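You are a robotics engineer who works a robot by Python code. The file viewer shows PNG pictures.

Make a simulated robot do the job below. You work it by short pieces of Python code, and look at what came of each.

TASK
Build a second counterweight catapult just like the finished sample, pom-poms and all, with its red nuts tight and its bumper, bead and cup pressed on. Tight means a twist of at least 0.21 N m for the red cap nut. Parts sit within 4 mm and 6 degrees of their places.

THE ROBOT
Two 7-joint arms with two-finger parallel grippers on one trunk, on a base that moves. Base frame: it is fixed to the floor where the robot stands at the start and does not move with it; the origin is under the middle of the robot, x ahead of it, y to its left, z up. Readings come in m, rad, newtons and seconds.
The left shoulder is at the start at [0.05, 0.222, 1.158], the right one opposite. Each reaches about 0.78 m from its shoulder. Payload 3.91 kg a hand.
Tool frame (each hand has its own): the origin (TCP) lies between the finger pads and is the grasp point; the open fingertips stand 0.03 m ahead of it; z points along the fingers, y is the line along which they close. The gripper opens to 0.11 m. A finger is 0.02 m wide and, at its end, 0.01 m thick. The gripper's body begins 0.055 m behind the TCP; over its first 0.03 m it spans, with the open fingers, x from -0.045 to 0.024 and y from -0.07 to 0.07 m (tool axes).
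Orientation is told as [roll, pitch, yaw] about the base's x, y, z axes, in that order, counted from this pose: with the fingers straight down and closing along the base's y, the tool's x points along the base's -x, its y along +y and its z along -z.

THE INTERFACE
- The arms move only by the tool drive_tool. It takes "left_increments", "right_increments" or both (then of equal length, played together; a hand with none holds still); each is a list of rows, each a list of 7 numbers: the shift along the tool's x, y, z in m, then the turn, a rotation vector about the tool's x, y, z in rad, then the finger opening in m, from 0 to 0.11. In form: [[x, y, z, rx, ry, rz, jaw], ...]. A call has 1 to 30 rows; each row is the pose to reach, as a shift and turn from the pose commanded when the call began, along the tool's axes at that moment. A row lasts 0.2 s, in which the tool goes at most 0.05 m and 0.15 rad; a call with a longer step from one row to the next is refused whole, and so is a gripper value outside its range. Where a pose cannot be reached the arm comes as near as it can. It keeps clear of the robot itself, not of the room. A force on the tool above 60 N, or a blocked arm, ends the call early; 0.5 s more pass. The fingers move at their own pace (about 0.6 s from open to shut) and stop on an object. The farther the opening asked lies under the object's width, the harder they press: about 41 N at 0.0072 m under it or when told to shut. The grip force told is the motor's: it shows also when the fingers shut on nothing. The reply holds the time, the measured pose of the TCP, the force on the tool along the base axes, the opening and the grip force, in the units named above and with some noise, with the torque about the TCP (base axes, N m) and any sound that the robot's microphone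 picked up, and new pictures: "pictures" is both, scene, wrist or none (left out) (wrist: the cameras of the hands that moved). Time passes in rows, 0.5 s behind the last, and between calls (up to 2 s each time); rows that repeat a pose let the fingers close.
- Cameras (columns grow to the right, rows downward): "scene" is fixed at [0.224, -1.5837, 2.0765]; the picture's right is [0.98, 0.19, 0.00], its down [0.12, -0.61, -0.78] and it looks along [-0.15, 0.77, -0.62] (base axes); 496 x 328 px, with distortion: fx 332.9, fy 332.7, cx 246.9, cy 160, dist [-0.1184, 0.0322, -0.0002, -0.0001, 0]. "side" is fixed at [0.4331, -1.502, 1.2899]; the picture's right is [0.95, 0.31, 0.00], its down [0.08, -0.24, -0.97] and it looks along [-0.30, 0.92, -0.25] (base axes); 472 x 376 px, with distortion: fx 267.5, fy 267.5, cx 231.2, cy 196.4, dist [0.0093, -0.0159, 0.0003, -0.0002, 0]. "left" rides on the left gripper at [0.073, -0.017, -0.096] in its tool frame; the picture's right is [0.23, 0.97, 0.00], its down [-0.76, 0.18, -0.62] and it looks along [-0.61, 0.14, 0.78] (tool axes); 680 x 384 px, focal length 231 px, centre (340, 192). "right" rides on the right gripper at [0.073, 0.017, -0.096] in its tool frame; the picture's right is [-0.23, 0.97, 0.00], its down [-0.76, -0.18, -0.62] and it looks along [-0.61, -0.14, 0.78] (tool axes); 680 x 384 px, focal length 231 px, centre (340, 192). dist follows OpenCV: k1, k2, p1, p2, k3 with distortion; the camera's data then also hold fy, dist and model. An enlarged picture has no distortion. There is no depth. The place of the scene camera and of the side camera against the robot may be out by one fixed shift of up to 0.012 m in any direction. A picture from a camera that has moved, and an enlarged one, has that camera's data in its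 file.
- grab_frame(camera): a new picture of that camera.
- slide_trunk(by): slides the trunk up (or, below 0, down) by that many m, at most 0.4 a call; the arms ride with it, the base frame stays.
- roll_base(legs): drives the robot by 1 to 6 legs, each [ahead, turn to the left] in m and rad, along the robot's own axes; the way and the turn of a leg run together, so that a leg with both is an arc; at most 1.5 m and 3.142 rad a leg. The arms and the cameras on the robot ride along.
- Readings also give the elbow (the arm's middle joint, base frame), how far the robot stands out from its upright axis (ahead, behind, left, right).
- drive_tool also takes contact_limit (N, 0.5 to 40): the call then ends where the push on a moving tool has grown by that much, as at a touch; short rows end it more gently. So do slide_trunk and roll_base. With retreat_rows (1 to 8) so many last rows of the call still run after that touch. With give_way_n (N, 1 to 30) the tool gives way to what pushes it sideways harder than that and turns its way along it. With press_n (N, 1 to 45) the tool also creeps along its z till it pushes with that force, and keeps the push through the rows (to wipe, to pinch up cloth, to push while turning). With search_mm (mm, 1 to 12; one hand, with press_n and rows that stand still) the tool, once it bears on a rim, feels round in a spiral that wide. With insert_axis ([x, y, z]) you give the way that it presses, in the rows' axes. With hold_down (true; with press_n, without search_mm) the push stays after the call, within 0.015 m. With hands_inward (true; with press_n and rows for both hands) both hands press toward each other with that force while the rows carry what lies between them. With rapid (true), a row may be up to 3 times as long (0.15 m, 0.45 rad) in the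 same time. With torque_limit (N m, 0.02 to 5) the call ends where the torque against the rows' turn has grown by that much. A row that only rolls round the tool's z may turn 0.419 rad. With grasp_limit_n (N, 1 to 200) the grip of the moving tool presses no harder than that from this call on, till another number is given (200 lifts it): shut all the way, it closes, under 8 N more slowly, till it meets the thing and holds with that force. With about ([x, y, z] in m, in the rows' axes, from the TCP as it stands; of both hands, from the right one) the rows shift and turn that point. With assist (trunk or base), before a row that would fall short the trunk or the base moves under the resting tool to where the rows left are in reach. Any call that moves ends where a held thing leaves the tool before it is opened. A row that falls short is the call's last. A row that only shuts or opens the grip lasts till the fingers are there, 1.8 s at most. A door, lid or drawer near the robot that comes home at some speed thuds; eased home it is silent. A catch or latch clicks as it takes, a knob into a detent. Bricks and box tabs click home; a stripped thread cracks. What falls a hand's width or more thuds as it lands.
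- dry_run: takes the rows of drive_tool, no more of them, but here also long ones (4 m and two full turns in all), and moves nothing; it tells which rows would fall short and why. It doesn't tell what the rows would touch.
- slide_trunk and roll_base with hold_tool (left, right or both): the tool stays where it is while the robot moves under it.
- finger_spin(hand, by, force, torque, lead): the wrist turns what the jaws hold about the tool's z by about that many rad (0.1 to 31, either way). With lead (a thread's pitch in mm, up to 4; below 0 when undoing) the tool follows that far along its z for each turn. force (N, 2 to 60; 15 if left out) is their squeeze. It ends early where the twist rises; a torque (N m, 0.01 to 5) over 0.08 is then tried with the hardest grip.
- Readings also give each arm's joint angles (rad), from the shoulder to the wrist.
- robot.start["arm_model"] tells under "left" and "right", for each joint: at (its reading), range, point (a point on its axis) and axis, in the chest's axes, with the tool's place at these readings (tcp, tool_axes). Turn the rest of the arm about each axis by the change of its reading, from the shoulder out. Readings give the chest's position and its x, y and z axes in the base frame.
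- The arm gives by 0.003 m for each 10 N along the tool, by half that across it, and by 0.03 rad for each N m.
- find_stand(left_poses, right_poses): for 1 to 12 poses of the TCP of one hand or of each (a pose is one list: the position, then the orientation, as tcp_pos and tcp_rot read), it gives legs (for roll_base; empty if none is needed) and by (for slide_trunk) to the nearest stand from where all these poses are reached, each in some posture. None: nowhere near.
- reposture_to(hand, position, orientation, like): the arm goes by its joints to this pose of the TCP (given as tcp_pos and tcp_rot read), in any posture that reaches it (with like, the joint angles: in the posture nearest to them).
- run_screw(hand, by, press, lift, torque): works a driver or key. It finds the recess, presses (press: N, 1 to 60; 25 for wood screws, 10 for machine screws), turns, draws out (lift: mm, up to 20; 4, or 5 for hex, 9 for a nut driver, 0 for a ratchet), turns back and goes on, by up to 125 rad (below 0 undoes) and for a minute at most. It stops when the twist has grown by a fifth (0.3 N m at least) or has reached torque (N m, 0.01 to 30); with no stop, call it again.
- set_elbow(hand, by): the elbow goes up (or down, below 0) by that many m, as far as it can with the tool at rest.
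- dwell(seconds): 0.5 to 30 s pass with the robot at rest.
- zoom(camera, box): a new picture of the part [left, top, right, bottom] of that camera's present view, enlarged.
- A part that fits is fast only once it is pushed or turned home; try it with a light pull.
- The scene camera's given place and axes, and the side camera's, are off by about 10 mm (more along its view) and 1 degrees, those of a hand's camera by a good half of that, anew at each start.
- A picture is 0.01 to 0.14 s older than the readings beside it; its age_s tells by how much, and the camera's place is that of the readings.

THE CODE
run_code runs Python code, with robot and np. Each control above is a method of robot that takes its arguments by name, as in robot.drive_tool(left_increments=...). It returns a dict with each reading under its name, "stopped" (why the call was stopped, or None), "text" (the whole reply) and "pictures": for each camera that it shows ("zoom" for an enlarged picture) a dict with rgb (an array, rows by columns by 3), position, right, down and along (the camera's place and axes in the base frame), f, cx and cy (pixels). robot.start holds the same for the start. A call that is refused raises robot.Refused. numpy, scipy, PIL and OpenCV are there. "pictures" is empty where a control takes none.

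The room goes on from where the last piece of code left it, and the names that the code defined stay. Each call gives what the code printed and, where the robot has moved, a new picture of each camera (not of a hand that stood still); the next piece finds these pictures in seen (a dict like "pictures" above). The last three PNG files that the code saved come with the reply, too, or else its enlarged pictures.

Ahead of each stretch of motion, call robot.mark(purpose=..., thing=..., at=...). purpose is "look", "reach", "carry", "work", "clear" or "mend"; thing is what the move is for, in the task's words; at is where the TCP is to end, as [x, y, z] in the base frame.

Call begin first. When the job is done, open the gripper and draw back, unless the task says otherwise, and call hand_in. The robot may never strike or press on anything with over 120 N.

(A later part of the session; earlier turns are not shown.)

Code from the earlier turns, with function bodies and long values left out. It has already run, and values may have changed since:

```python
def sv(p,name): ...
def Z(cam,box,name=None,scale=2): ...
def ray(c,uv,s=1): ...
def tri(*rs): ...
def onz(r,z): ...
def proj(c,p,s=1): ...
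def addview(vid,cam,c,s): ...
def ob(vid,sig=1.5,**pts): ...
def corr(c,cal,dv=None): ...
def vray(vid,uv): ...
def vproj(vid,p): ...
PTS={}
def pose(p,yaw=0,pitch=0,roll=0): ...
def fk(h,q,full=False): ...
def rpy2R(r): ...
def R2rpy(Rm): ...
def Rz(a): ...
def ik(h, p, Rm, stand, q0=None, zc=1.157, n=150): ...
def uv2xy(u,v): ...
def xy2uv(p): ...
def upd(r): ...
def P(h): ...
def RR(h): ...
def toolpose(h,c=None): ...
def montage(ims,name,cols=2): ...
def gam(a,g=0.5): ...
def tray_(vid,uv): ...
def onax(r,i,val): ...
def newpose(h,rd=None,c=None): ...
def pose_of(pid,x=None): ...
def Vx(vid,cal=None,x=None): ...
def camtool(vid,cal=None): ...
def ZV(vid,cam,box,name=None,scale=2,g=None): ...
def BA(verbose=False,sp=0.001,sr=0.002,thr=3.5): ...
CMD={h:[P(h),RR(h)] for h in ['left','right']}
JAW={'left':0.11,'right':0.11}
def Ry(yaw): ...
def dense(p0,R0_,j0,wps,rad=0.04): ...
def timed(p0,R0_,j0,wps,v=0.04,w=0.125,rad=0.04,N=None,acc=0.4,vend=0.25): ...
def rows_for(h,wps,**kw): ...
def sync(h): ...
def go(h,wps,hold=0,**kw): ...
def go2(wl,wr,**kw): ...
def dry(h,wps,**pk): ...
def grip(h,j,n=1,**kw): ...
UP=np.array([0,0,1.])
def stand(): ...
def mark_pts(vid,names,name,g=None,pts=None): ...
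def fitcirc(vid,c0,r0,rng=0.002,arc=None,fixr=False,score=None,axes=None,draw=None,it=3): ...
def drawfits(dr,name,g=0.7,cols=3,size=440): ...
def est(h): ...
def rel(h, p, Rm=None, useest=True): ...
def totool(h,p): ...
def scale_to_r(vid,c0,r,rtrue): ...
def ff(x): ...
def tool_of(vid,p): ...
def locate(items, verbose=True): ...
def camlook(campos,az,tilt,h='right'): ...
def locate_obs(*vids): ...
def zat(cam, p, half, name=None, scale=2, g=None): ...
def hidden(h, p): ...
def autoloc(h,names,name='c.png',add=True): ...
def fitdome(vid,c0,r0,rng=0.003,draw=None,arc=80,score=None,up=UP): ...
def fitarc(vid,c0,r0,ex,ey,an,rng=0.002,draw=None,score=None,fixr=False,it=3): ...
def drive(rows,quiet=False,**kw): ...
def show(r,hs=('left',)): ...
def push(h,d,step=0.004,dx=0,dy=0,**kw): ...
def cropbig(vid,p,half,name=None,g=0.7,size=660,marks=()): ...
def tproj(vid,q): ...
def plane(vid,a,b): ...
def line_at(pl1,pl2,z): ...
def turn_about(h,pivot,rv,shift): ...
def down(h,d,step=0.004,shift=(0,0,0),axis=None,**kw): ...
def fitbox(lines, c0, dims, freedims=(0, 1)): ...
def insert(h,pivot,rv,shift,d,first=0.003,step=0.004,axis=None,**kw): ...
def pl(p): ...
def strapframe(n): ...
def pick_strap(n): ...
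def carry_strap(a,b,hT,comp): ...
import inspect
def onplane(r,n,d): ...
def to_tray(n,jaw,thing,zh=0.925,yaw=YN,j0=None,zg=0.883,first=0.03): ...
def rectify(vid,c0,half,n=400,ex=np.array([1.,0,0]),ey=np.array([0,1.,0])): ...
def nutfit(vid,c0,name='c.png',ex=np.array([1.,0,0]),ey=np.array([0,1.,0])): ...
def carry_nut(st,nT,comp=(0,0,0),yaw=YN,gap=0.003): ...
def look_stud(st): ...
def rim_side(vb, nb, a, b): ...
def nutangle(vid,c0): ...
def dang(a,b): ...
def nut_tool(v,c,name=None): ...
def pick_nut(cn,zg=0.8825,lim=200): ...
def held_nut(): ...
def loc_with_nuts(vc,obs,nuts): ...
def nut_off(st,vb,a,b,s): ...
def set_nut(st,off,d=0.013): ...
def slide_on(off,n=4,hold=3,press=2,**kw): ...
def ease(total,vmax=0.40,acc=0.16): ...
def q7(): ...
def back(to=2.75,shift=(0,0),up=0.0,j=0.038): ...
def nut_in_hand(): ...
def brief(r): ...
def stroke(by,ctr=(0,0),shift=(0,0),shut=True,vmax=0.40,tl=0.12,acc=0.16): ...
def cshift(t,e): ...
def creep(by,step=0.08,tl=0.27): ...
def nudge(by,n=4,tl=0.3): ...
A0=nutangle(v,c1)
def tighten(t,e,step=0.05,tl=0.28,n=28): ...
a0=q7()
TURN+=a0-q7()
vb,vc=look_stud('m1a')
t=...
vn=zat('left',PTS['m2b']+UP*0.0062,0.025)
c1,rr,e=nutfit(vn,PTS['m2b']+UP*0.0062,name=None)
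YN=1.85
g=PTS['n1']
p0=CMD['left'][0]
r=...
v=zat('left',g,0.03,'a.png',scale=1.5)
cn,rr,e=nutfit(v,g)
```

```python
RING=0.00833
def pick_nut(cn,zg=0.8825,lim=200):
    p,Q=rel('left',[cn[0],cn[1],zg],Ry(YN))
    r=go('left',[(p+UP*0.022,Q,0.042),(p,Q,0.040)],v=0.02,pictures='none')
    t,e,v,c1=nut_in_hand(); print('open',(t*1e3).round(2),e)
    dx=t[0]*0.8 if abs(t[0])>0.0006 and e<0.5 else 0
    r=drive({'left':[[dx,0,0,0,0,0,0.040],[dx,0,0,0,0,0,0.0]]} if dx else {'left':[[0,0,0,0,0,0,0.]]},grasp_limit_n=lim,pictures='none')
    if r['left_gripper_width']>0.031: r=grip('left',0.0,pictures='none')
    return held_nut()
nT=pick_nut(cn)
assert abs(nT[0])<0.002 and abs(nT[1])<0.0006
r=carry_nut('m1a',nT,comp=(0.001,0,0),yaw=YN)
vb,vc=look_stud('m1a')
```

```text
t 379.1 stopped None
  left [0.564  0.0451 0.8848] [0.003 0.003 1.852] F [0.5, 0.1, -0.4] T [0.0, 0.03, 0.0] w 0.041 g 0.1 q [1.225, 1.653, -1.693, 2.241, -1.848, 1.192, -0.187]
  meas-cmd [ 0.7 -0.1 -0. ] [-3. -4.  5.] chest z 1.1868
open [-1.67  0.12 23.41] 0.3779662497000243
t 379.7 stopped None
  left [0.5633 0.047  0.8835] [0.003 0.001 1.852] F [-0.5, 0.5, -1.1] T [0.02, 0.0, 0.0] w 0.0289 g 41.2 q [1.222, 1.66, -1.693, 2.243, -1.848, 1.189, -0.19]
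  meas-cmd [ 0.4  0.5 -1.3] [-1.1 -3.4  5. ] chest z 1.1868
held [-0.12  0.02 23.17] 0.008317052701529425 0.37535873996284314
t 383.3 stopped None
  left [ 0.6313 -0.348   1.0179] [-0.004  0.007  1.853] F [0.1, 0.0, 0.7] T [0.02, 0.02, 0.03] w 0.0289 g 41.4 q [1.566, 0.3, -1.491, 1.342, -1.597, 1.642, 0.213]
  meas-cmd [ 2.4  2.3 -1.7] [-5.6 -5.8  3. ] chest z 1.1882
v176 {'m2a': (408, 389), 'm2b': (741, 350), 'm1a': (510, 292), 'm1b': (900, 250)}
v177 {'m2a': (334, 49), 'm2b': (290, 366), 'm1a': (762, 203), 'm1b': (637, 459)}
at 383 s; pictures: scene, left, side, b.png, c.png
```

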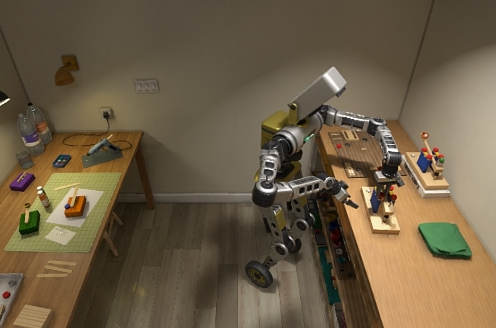

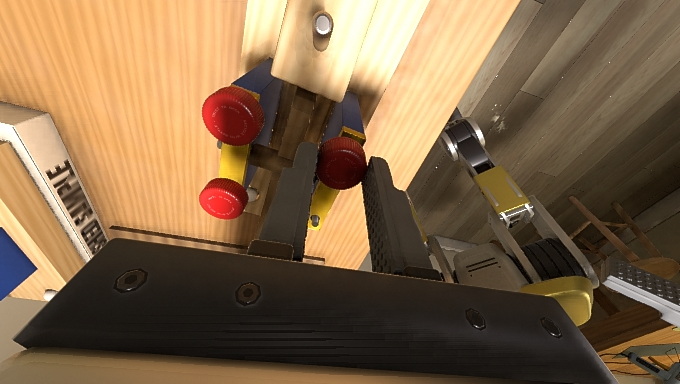

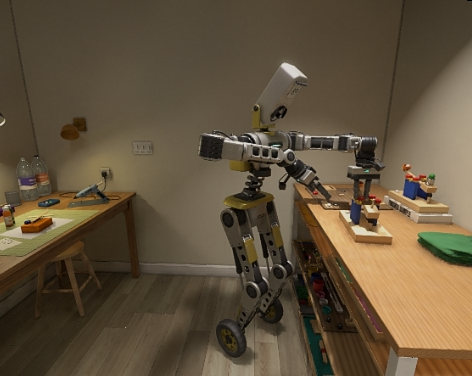

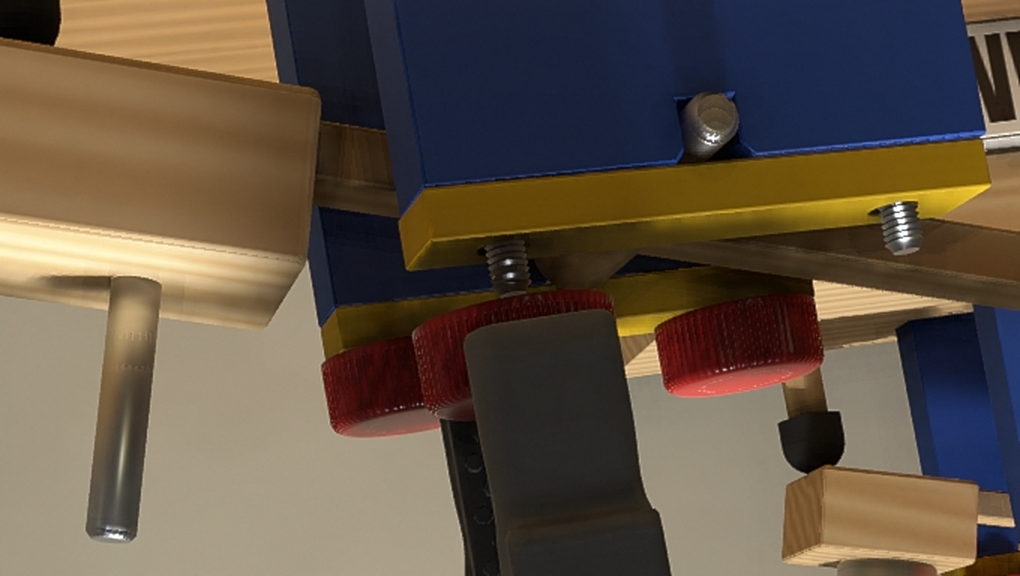

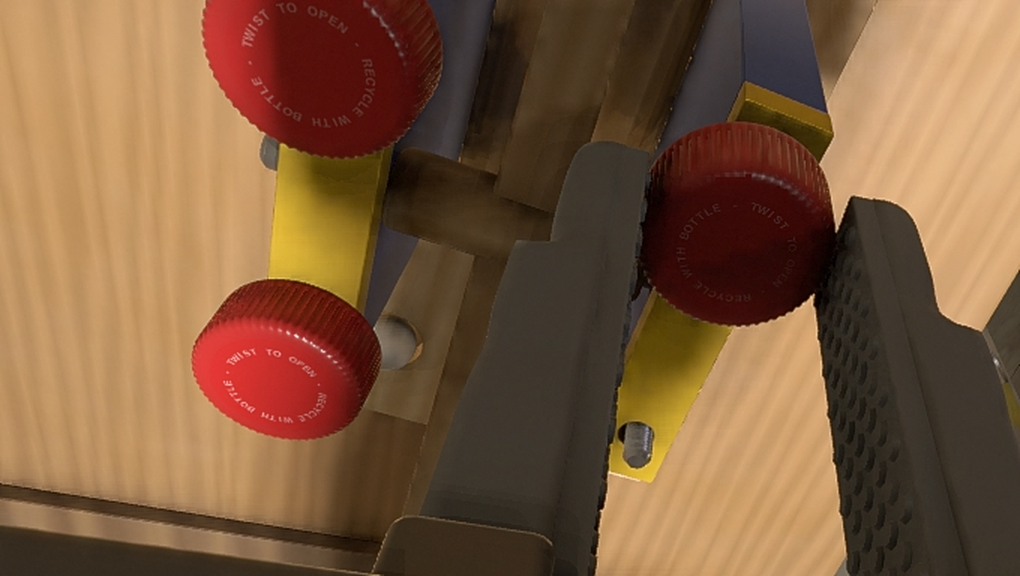

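```python
loc_with_nuts(vc,dict(m1b=(636,461)),['N2b'])
off=nut_off('m1a',vb,(412,328),(612,298),(513,292))
v=zat('left',PTS['N2a'],0.022); c1,rr,e=nutfit(v,PTS['N2a']*[1,1,0]+UP*0.9862,name=None); print('N2a',c1,rr,e,np.linalg.norm(c1-PTS['N2b'])); PTS['N2a']=c1
vp=zat('left',PTS['pintop'],0.012,'a.png',scale=1.5); print(vproj(vp,PTS['pintop']))
```

```text
N2b [-0.16  0.36  0.  ] 8.235 0.37
l88 est-read [ 0.2 -0.4  0.  -0.  -0.2  0.1] res px [ 0.4 -0.7 -0.1  0.2]
left est [3.82 1.67 1.36]
n [ 0.43 -0.9   0.  ] right says 0.71 gap 2.19 left says 0.14
off [3.99 1.31 1.36]
N2a [ 0.6956 -0.3408  0.9862] 0.008253995274572257 0.3734037634150667 0.06356328134885772
[510.7049 226.9291]
at 383 s; pictures: a.png
```

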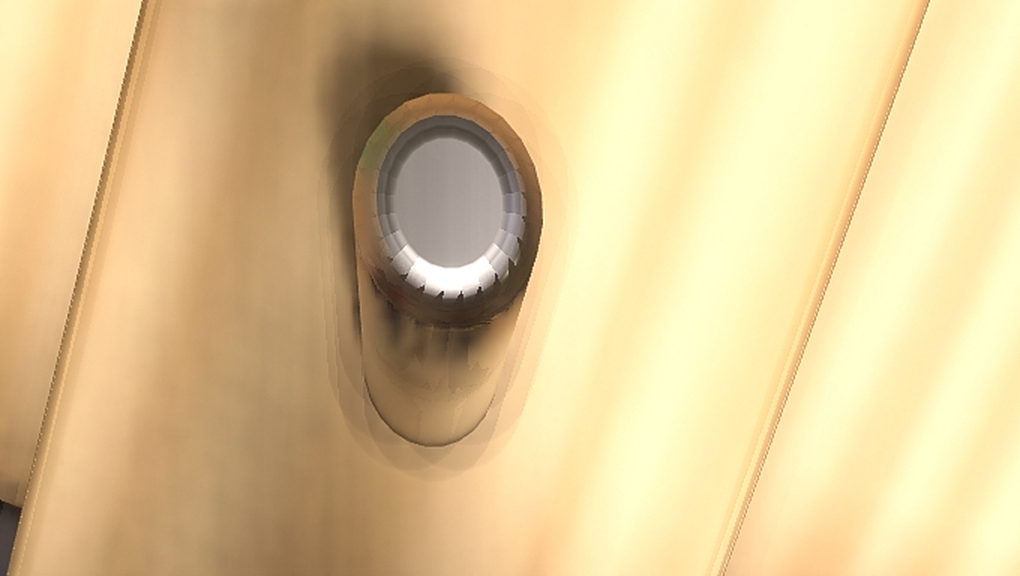

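```python
def lateral(off,dz=0.0,n=2):
    d=CMD['left'][1].T@(-off-UP*dz); return drive({'left':[[*map(float,d*(i+1)/n),0,0,0,JAW['left']] for i in range(n)]},pictures='none')
robot.mark(purpose='carry',thing='red nut',at=[*PTS['m1a'][:2],1.012])
r=lateral(off*0.9)
vb,vc=look_stud('m1a')
loc_with_nuts(vc,{},['N2b','N2a'])
pe,Re=est('left'); print(((pe+Re@(nT+[0,0,0.0134])-PTS['m1a'])*1e3).round(2))
```

```text
t 384.2 stopped None
  left [ 0.6262 -0.3512  1.0207] [-0.003  0.005  1.853] F [0.3, 0.2, 1.0] T [-0.01, 0.0, 0.02] w 0.0289 g 41.0 q [1.567, 0.297, -1.489, 1.351, -1.595, 1.644, 0.227]
  meas-cmd [0.9 0.3 1.1] [-4.  -4.3  3. ] chest z 1.1882
v181 {'m2a': (408, 389), 'm2b': (741, 350), 'm1a': (510, 292), 'm1b': (900, 250)}
v182 {'m2a': (328, 48), 'm2b': (291, 366), 'm1a': (759, 202), 'm1b': (641, 459)}
N2b [-0.59  1.26  0.  ] 8.389 0.38
N2a [-0.55  0.09  0.  ] 8.389 0.38
l89 est-read [ 1.   1.  -1.9 -0.6  0.   0.7] res px [ 0.6 -0.5 -0.8  0.4]
[-0.46 -0.07  2.2 ]
at 384 s; pictures: scene, left, side, b.png, c.png
```

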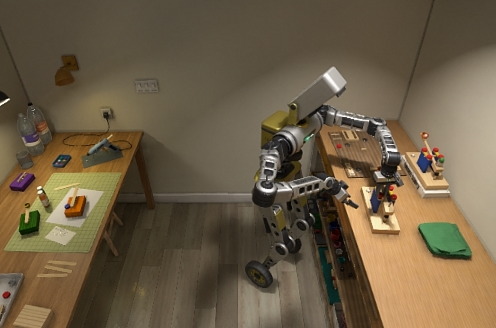

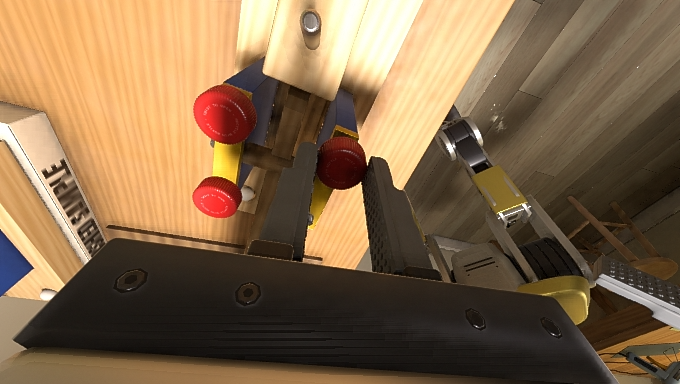

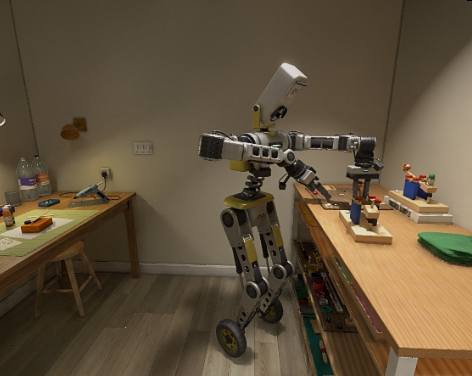

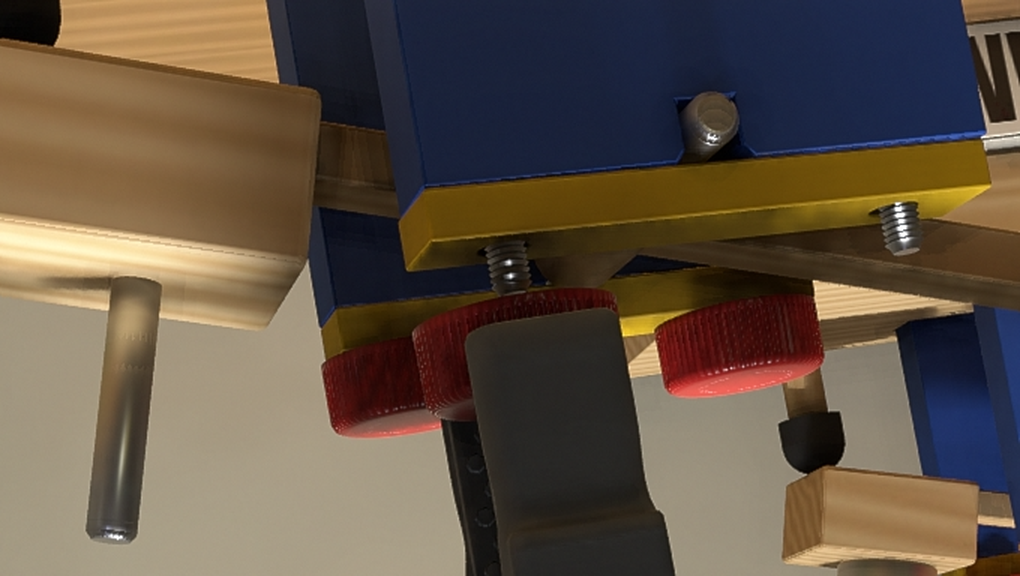

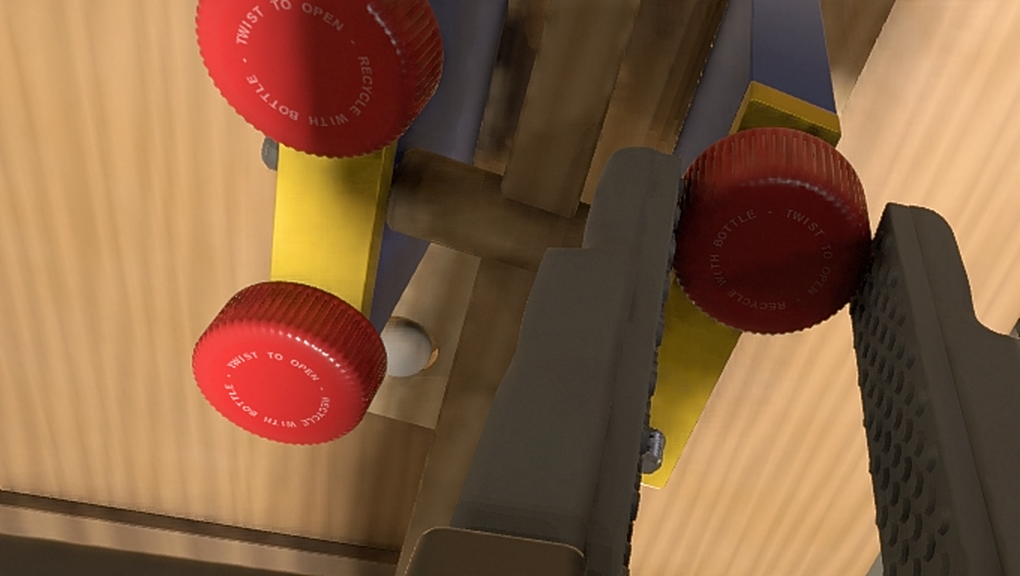

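```python
r=down('left',0.010,step=0.0015,contact_limit=3,pictures='none')
vb=zat('right',PTS['m1a'],0.03,'b.png',scale=1.5)
```

```text
t 386.2 stopped stopped in row 7 (left hand): the force on the tool changed by as much as was asked; the commanded pose now lies on the row's line, as far along as the tool got
  left [ 0.6267 -0.3502  1.0133] [-0.004  0.004  1.852] F [-0.1, -0.2, 0.8] T [-0.03, 0.04, -0.01] w 0.0289 g 40.6 q [1.557, 0.298, -1.494, 1.354, -1.604, 1.634, 0.227]
  meas-cmd [1.4 1.3 1.1] [-2.7 -5.   2. ] chest z 1.1882
at 386 s; pictures: scene, left, side, b.png
```

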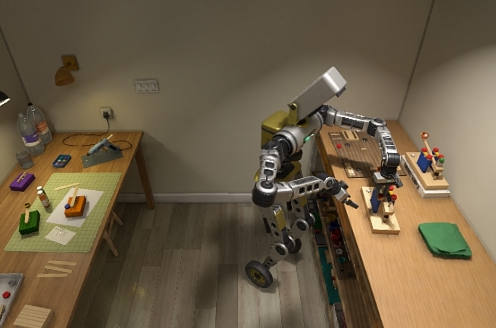

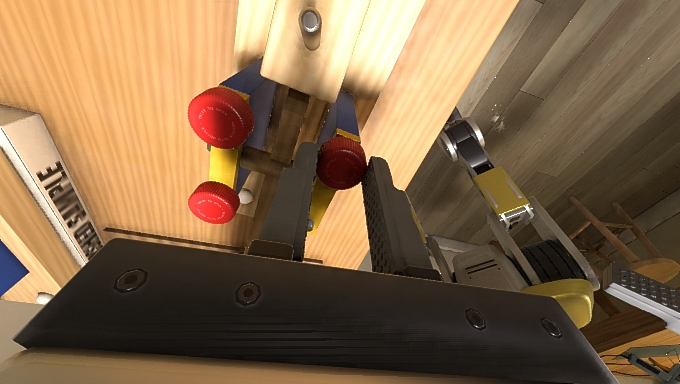

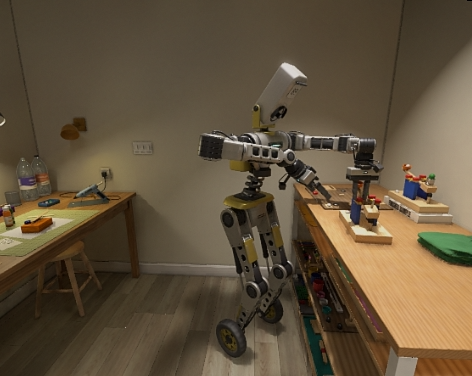

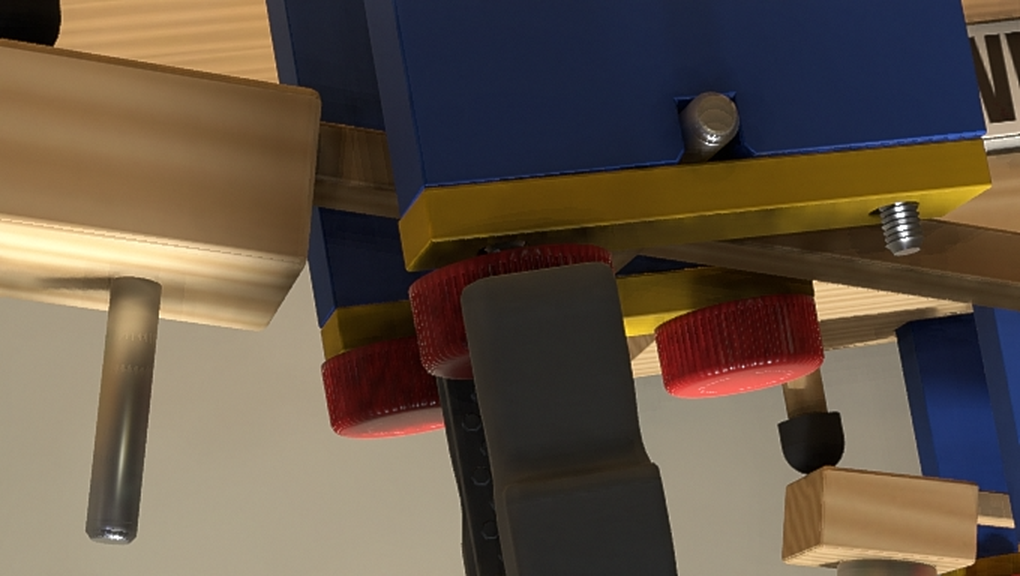

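```python
QL=2.87
def screw_down(st,ctr=(0,0),upto=23.6):
    robot.mark(purpose='work',thing='red nut',at=[*PTS[st][:2],1.009])
    turn=0; a0=q7(); r=stroke(q7()+QL,ctr=ctr,shut=False); turn+=a0-q7(); brief(r); sh=ctr
    while not r['stopped'] and max(abs(np.array(r['left_wrist_force'])))<8 and turn<upto-0.3:
        r=back(to=QL,shift=sh,up=0.0004); sh=(0,0); t,e,v,c1=nut_in_hand(); print('   nut in hand',(t*1e3).round(2),round(e,2))
        if e>0.5 or np.abs(t[:2]).max()>0.003: break
        a0=q7(); r=stroke(min(q7()+QL,upto-turn),shift=cshift(t,e)); turn+=a0-q7(); brief(r); print('turned',round(turn,2))
    return turn,r
TURN,r=screw_down('m1a')
vb=zat('right',PTS['m1a'],0.03,'b.png',scale=1.5)
```

```text
t 388.5 None z 1.0128 F [0.8, 0.6, -0.8] T [0.02, -0.11, 0.05] q7 -2.868 w 0.0289
   nut in hand [-0.08  0.   23.7 ] 0.38
  t 396.6 None z 1.013 F [-0.1, 0.5, -0.6] T [0.07, 0.04, 0.04] q7 -2.875 w 0.0289
turned 8.84
   nut in hand [ 0.2   0.43 24.19] 0.37
  t 404.7 None z 1.0114 F [-0.8, 0.8, 1.2] T [0.1, 0.02, 0.03] q7 -2.875 w 0.0287
turned 14.59
   nut in hand [ 1.02 -0.12 23.85] 0.38
  t 412.9 None z 1.0113 F [0.2, 0.6, 0.2] T [0.03, -0.01, 0.05] q7 -2.873 w 0.0286
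turned 20.34
   nut in hand [-0.4  -0.21 24.88] 0.37
  t 419.8 None z 1.0104 F [-0.7, -1.1, 0.9] T [0.04, 0.02, 0.03] q7 -0.396 w 0.0288
turned 23.6
at 420 s; pictures: scene, left, side, b.png
```

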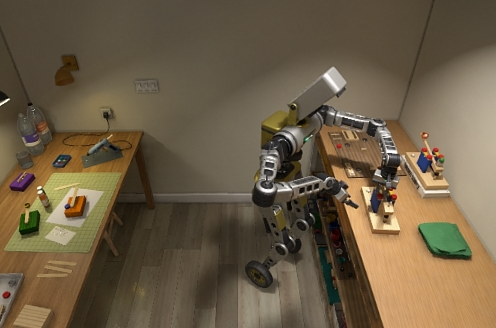

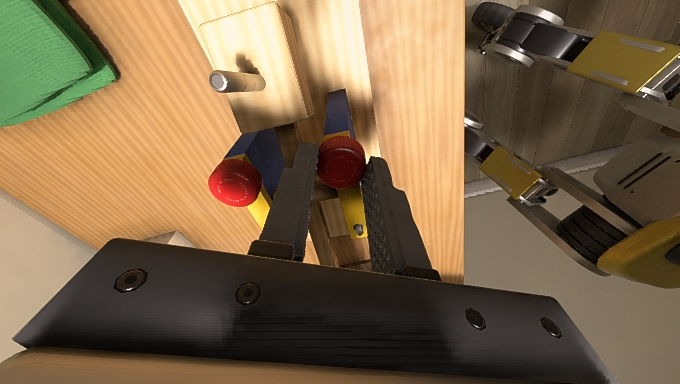

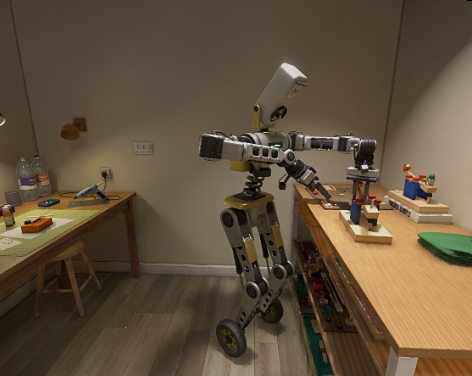

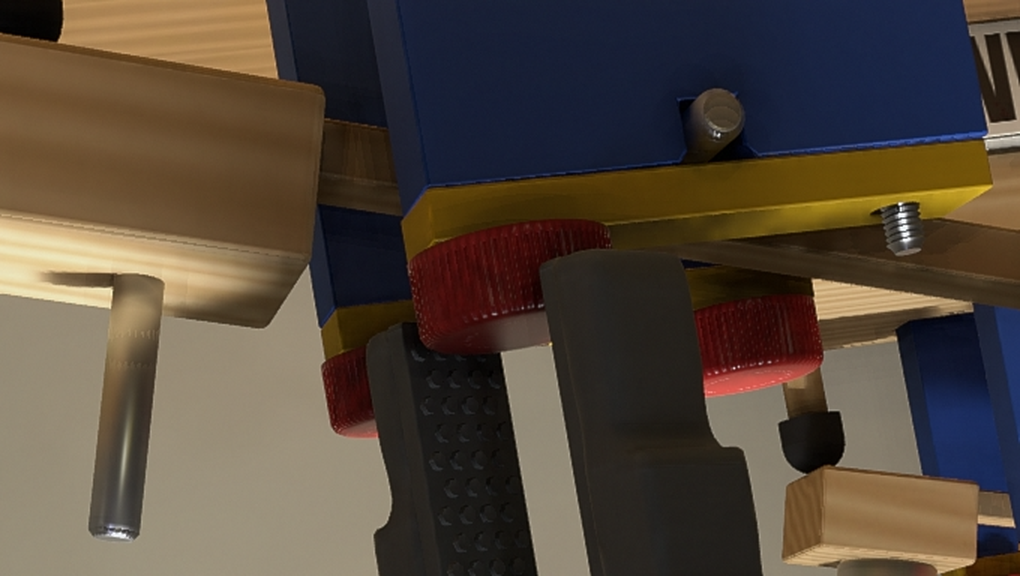

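```python
a0=q7(); r=creep(q7()+2.9,step=0.075,tl=0.26); TURN+=a0-q7(); brief(r); print('turned',round(TURN,2))
vb=zat('right',PTS['m1a'],0.03,'b.png',scale=1.5)
```

```text
t 426.1 stopped in row 24 (left hand): the torque grew by the amount asked; the commanded pose is now the measured one z 1.0104 F [-0.2, -0.2, 0.5] T [0.01, -0.07, -0.15] q7 -2.086 w 0.0288
turned 25.29
at 426 s; pictures: scene, left, side, b.png
```

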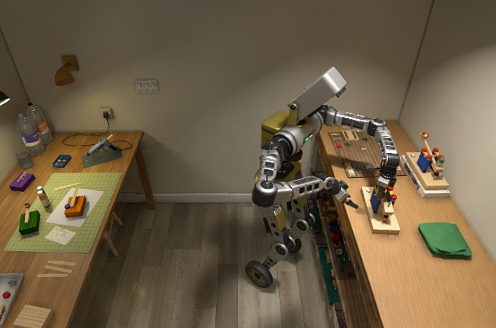

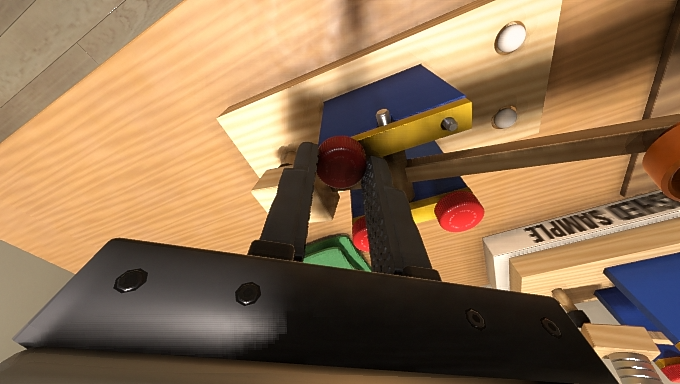

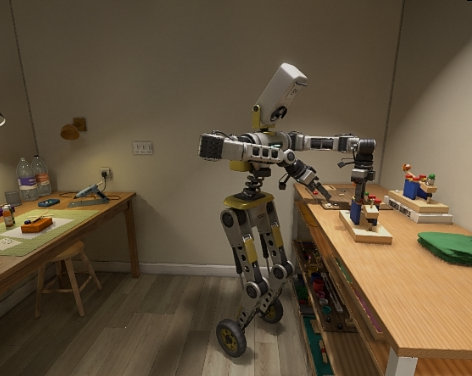

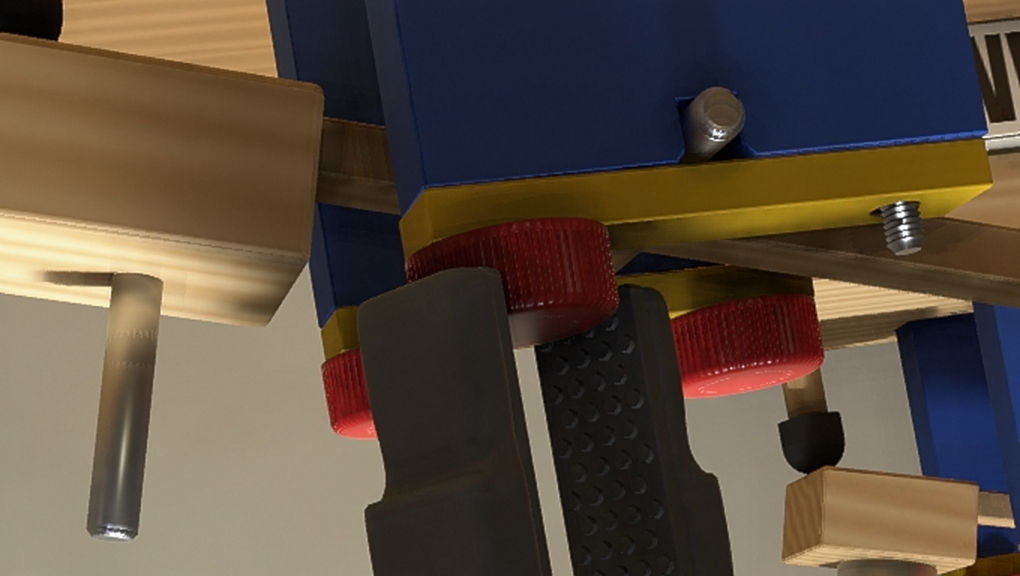

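```python
robot.mark(purpose='clear',thing='red nut',at=[0.62,-0.30,1.09])
r=grip('left',0.040,pictures='none',quiet=True)
p0=CMD['left'][0]; print(R2rpy(CMD['left'][1]))
r=go('left',[(p0+UP*0.022,None,0.043),([0.622,-0.295,1.088],Ry(1.5),0.045)],rad=0.015,v=0.04,pictures='none')
vb,vc=look_stud('m1b')
```

```text
[ 0.006 -0.007 -0.462]
t 431.2 stopped None
  left [ 0.6211 -0.2953  1.0883] [0.003 0.006 1.509] F [0.1, 0.3, -0.3] T [0.02, -0.02, 0.01] w 0.0445 g 0.1 q [1.688, 0.468, -1.435, 1.536, -1.47, 1.758, -0.084]
  meas-cmd [-0.9 -0.3  0.3] [-5.8  3.4  9. ] chest z 1.1859
v192 {'m2a': (16, 426), 'm2b': (351, 386), 'm1a': (118, 329), 'm1b': (511, 286)}
v193 {'m2a': (277, 58), 'm2b': (343, 464), 'm1a': (713, 80), 'm1b': (695, 472)}
at 431 s; pictures: scene, left, side, b.png, c.png
```

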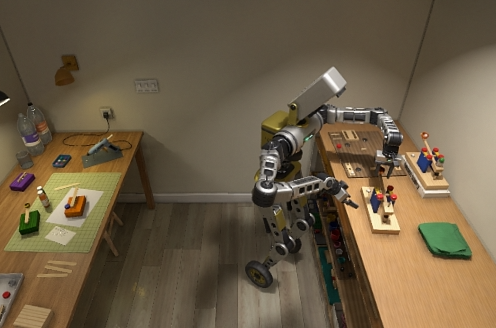

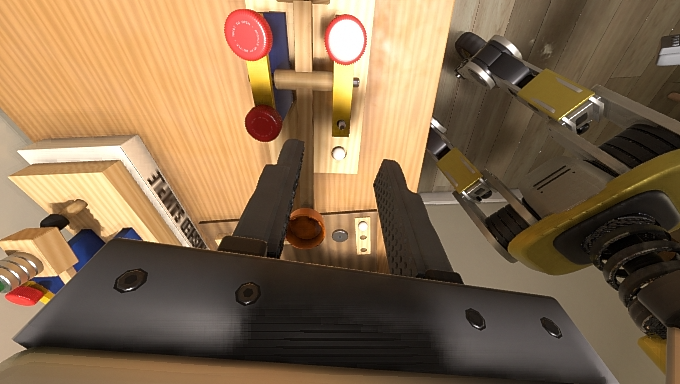

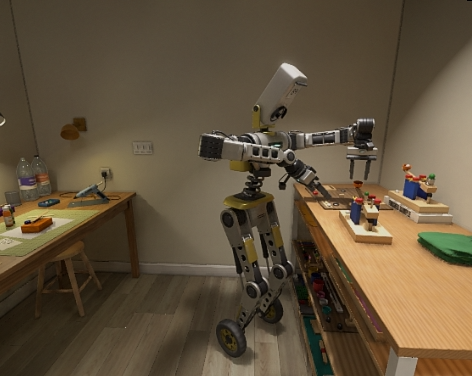

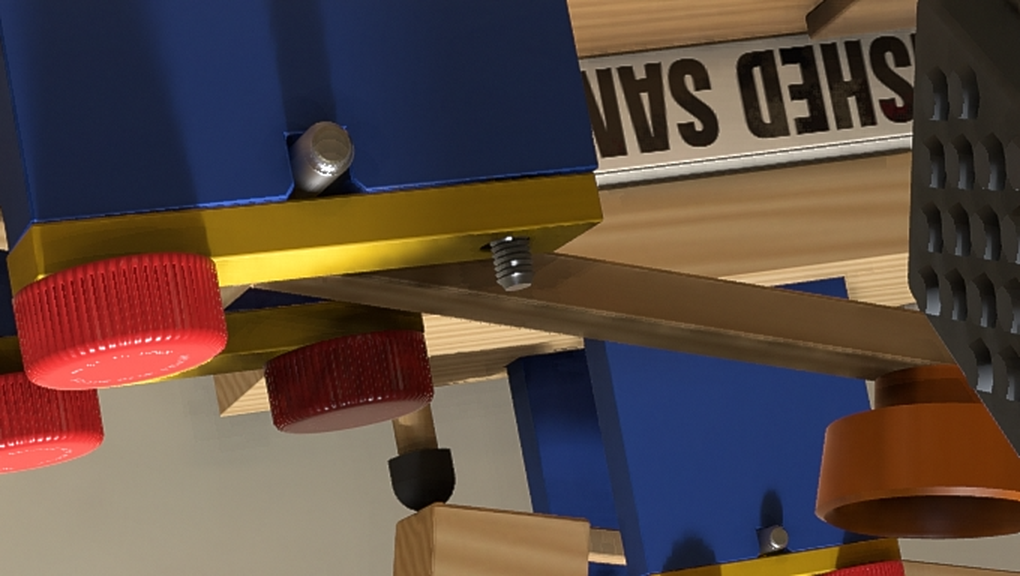

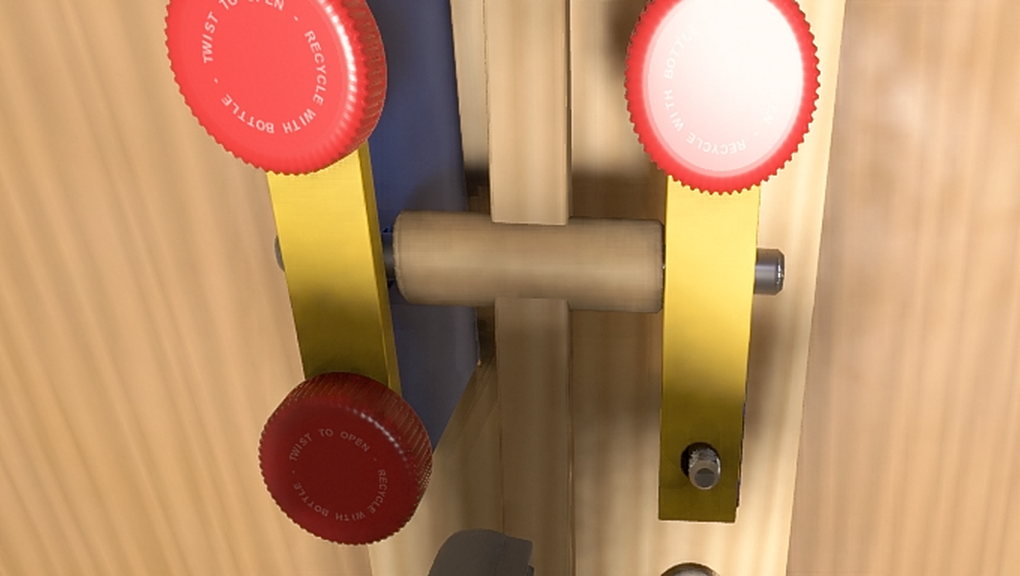

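```python
loc_with_nuts(vc,{},['N2a','N2b'])
q=onz(vray(vc,(705,478)),0.980); print('m1b',(q-PTS['m1b'])*1e3)
t,e=tri(vray(vc,(705,478)),vray(vb,(515,285))); print(((t-PTS['m1b'])*1e3).round(2),e)
PTS['m1b']=q
PTS['N1a']=q+(PTS['m1a']-q)/np.linalg.norm(PTS['m1a']-q)*0.064+UP*0.0062
dr=[]; v=zat('left',PTS['N1a'],0.025); c1,rr,e=fitcirc(v,PTS['N1a']-UP*0.0015,0.0149,draw=dr); print('N1a rim',(c1-PTS['N1a'])*1e3,rr,e); PTS['N1a'][:2]=c1[:2]
YN=1.85
g=PTS['n4']; p0=CMD['left'][0]
robot.mark(purpose='reach',thing='red nut',at=[g[0],g[1],0.883])
wl=[([0.56,-0.08,1.092],Ry(YN),0.045),([g[0]+0.012,g[1]-0.025,0.99],None),([g[0],g[1],0.925],None)]
r=go('left',wl,rad=0.03,v=0.045,hold=1,vend=0.15,pictures='none')
v=zat('left',g,0.03,'a.png',scale=1.5); cn,rr,e=nutfit(v,g); print((cn-g)*1e3,rr,e,totool('left',cn))
```

```text
N2a [-1.2  -0.19  0.  ] 8.318 0.38
N2b [-1.1   0.45  0.  ] 8.315 0.38
l94 est-read [ 1.6  0.3 -1.6 -0.3 -0.1  0.9] res px [-0.8  0.5  0.8 -0.8]
m1b [-0.4515  0.4418  0.    ]
[-0.46  0.45  0.02] [0.0, 0.0]
N1a rim [ 0.5948 -0.196  -1.5   ] 0.014732491139335566 0.11490487060575663
t 434.9 stopped None
  left [0.4515 0.2109 0.9274] [0.002 0.002 1.853] F [0.0, -0.7, -0.3] T [0.02, 0.03, 0.03] w 0.0445 g 0.1 q [1.524, 2.508, -1.847, 2.339, -1.754, 1.33, -0.976]
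  meas-cmd [-5.1 -2.5  2.4] [-2.5  1.4  3. ] chest z 1.184
[-0.2771  0.7508  0.    ] 0.008364980696602046 0.3806933354827221 [-0.002  -0.0057  0.0668]
at 435 s; pictures: scene, left, side, a.png, c.png
```

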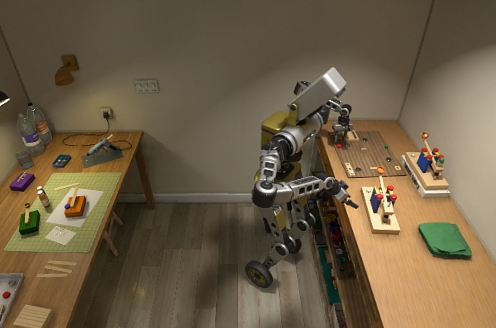

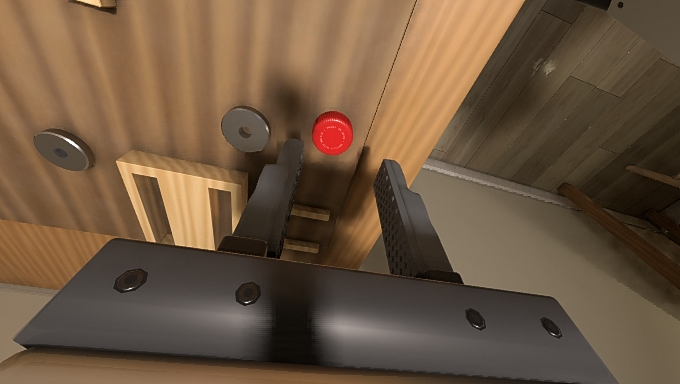

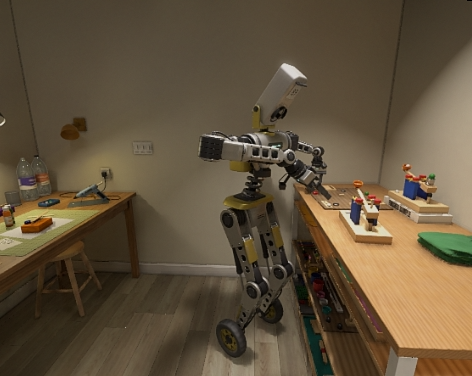

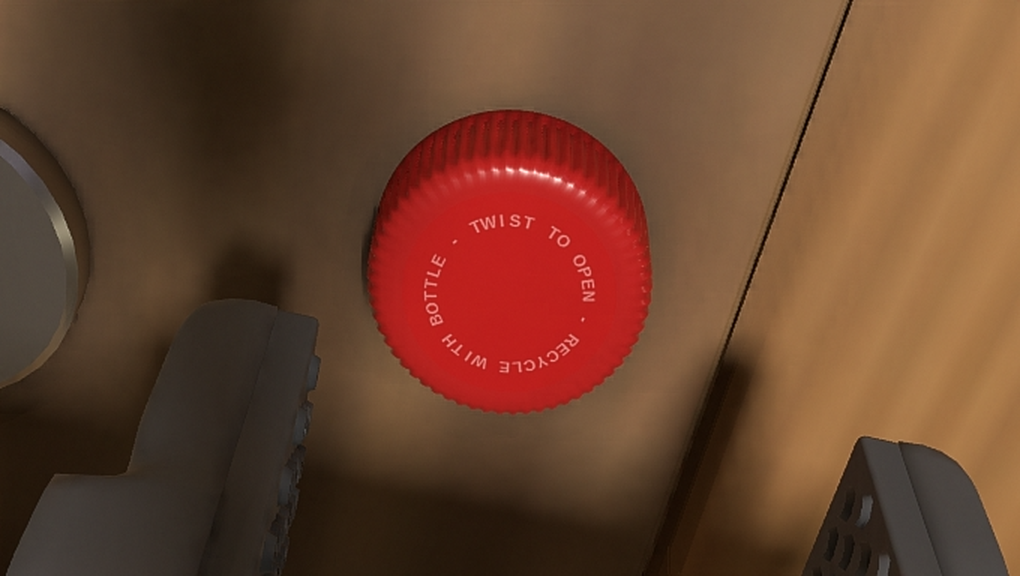

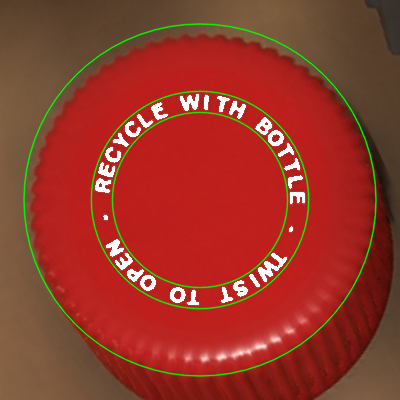

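```python
p,Q=rel('left',[cn[0],cn[1],0.8828],Ry(YN)); p=p+0.3*(P('left')-CMD['left'][0])
r=go('left',[(p+UP*0.025,Q,0.047),(p,Q,0.047)],v=0.02,pictures='none')
pe,Re=est('left'); v=zat('left',cn,0.022); c1,t,rr,e=nut_tool(v,cn); print('open',(t*1e3).round(2),e)
```

```text
t 436.4 stopped None
  left [0.4554 0.2144 0.8812] [0.004 0.    1.853] F [1.0, -0.6, -0.3] T [0.0, 0.02, 0.0] w 0.0466 g 0.0 q [1.388, 2.381, -1.997, 2.264, -1.834, 1.068, -0.901]
  meas-cmd [-4.4 -1.6  0.1] [-3.6  5.2  6. ] chest z 1.1852
open [-0.45 -1.75 19.67] 0.3811447366655972
at 436 s; pictures: scene, left, side, 881_zoom.png
```

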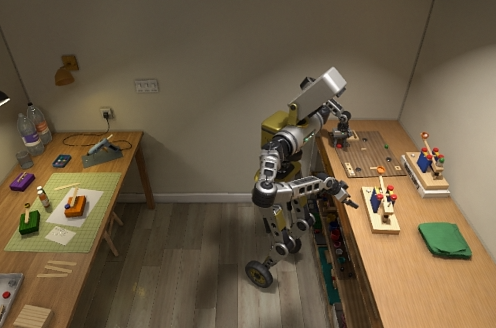

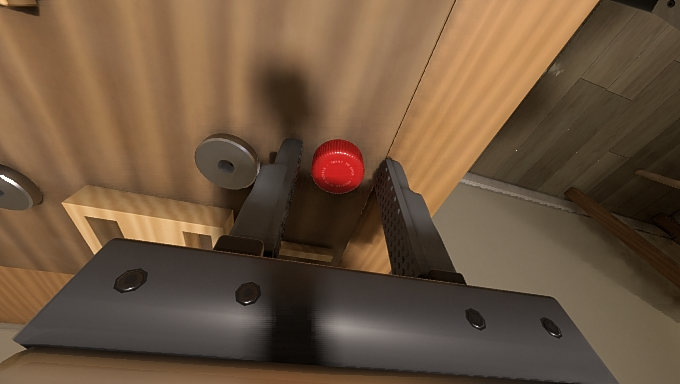

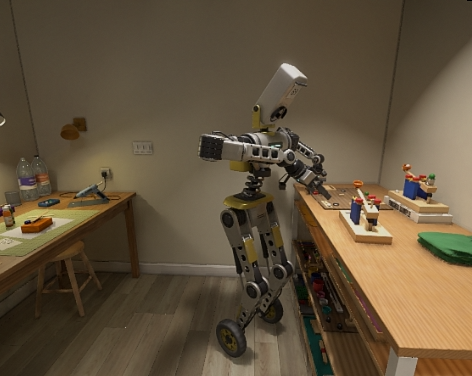

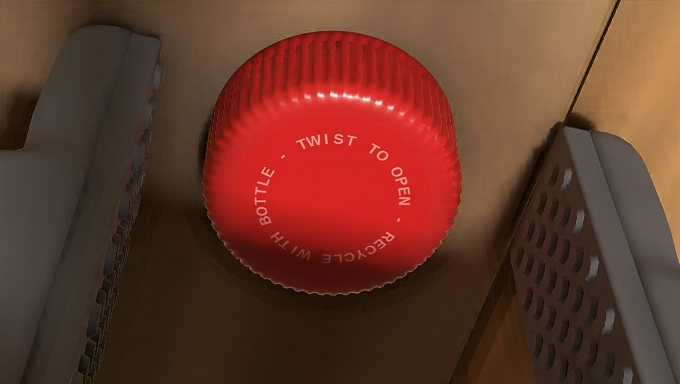

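```python
r=grip('left',0.0,pictures='none')
if r['left_gripper_width']>0.031: r=grip('left',0.0,pictures='none')
def held_nut(z=0.023):
    pe,Re=est('left'); g=pe+Re@[0,0,z]; v=zat('left',g,0.022); c1,t,rr,e=nut_tool(v,g); print('held',(t*1e3).round(2),rr,e); assert e<0.5; return t
nT=held_nut(0.020)
assert abs(nT[0])<0.002 and abs(nT[1])<0.0006
r=carry_nut('m1b',nT,comp=(0,0,0),yaw=YN,gap=0.004)
vb,vc=look_stud('m1b')
loc_with_nuts(vc,{},['N2b','N2a','N1a'])
pe,Re=est('left'); print(((pe+Re@(nT+[0,0,0.0134])-PTS['m1b'])*1e3).round(2))
```

```text
t 437.0 stopped None
  left [0.4554 0.2144 0.8812] [0.004 0.    1.853] F [-0.3, 0.3, -0.2] T [-0.01, 0.02, 0.01] w 0.0293 g 40.7 q [1.388, 2.381, -1.997, 2.264, -1.834, 1.068, -0.902]
  meas-cmd [-4.4 -1.6  0.1] [-3.6  5.2  6. ] chest z 1.1852
held [-0.43  0.03 19.55] 0.008365168643425047 0.3782848710371336
t 438.5 stopped None
  left [0.4771 0.1326 1.0002] [0.004 0.    1.853] F [-1.0, 0.1, -0.2] T [0.0, -0.02, -0.02] w 0.0293 g 41.0 q [1.333, 2.311, -1.44, 2.512, -1.51, 1.417, -0.616]
  >> ['left hand out of reach, approached as far as the arm can: row 5 (row 5: joint 4 at its end (1 is at the shoulder); short by 0.018 m and 0.0 rad)']
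  meas-cmd [-142.2  419.6  -16.7] [-1.1  3.8  3. ] chest z 1.1875
v200 {'m2a': (15, 431), 'm2b': (349, 391), 'm1a': (116, 335), 'm1b': (512, 291)}
Traceback (most recent call last):
  File "code138", line 8, in <module>
    vb,vc=look_stud('m1b')
          ~~~~~~~~~^^^^^^^
  File "code104", line 12, in look_stud
    mark_pts(vb,['m2a','m2b','m1a','m1b'],'b.png'); mark_pts(vc,['m2a','m2b','m1a','m1b'],'c.png',g=0.8)
                                                    ~~~~~~~~^^^^^^^^^^^^^^^^^^^^^^^^^^^^^^^^^^^^^^^^^^^^
  File "code27", line 3, in mark_pts
    v=VIEWS[vid]; im=gam(v['c'],g) if g else Image.fromarray(v['c']['rgb']); s=v['s']
      ~~~~~^^^^^
KeyError: None
at 438 s; pictures: scene, left, side, b.png
```

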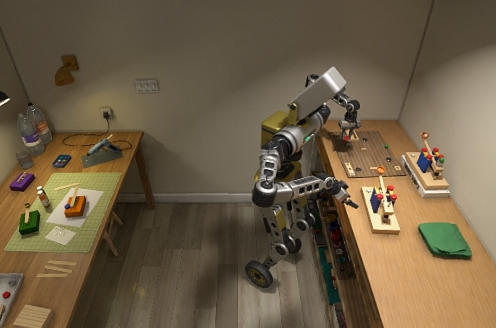

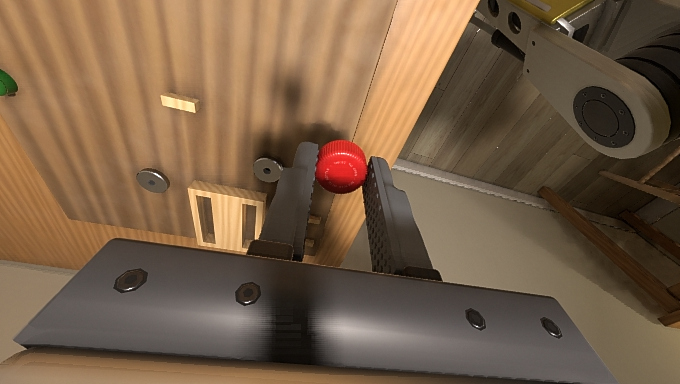

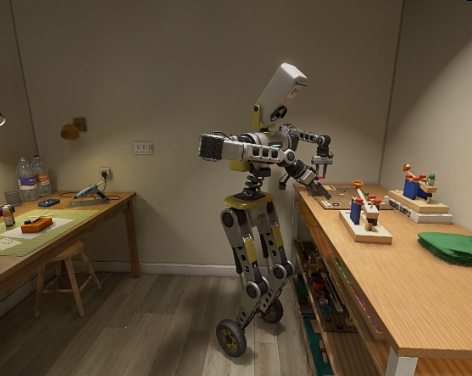

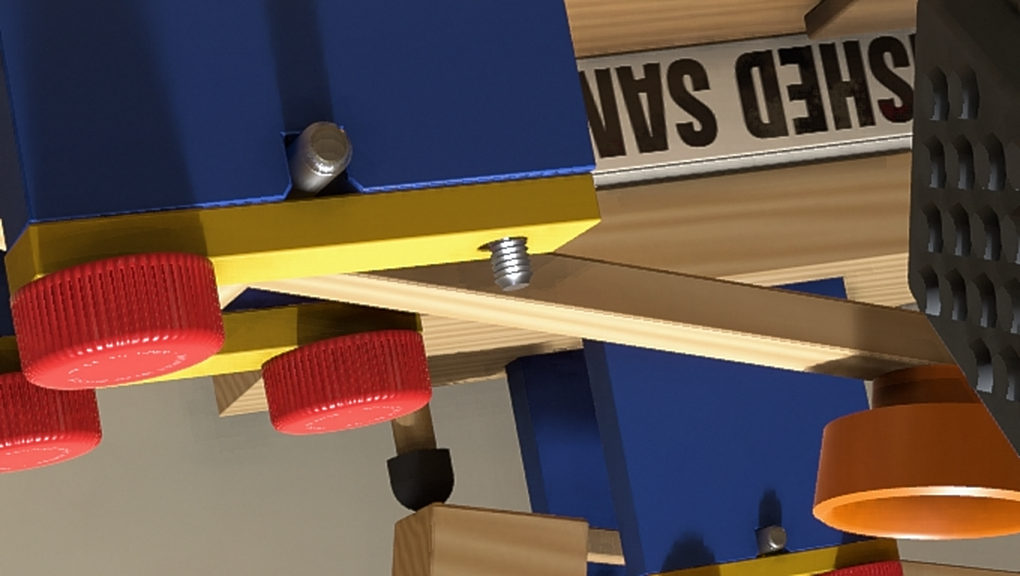

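```python
sync('left')
Qn=Ry(YN); tg=PTS['m1b']+UP*0.004-Qn@(nT+[0,0,0.0134])
wl=[([0.56,0.09,1.025],Qn),([0.61,-0.08,1.095],None),([tg[0],tg[1]+0.02,1.10],None),(tg+UP*0.02,None),(tg,None)]
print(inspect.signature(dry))
rows=rows_for('left',wl,rad=0.03,v=0.045,vend=0.1); d=robot.dry_run(left_increments=rows); print(len(rows),d['text'][:400])
```

```text
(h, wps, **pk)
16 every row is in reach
at 438 s; pictures: scene, side
```

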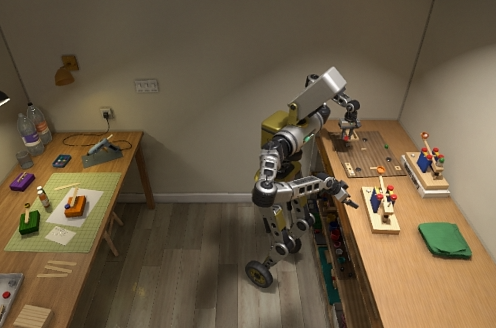

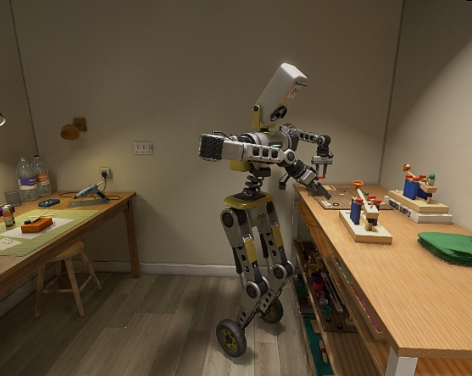

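```python
robot.mark(purpose='carry',thing='red nut',at=(tg-UP*0.007).tolist())
r=go('left',wl,rad=0.03,v=0.045,hold=1,vend=0.1,pictures='none')
vb,vc=look_stud('m1b')
loc_with_nuts(vc,{},['N2b','N2a','N1a'])
pe,Re=est('left'); print(((pe+Re@(nT+[0,0,0.0134])-PTS['m1b'])*1e3).round(2))
```

```text
t 442.0 stopped None
  left [ 0.6254 -0.2881  1.0164] [0.004 0.    1.853] F [-0.2, -0.3, -0.5] T [-0.03, -0.01, 0.01] w 0.0293 g 41.4 q [1.593, 0.511, -1.527, 1.588, -1.546, 1.623, 0.255]
  meas-cmd [ 6.1 -1.1 -0.5] [-1.1  3.8  3. ] chest z 1.1844
v202 {'m2a': (15, 425), 'm2b': (347, 386), 'm1a': (116, 328), 'm1b': (510, 285)}
v203 {'m2b': (285, 375), 'm1a': (776, 165), 'm1b': (615, 488)}
N2b [-0.98 -0.28  0.  ] 8.247 0.38
N1a [-1.31  0.01  0.  ] 8.221 0.37
l99 est-read [ 1.   0.   0.   0.4 -0.4  3. ] res px [ 0.4  1.2 -0.5 -1.3]
[ 7.02 -1.15  3.46]
at 442 s; pictures: scene, left, side, b.png, c.png
```

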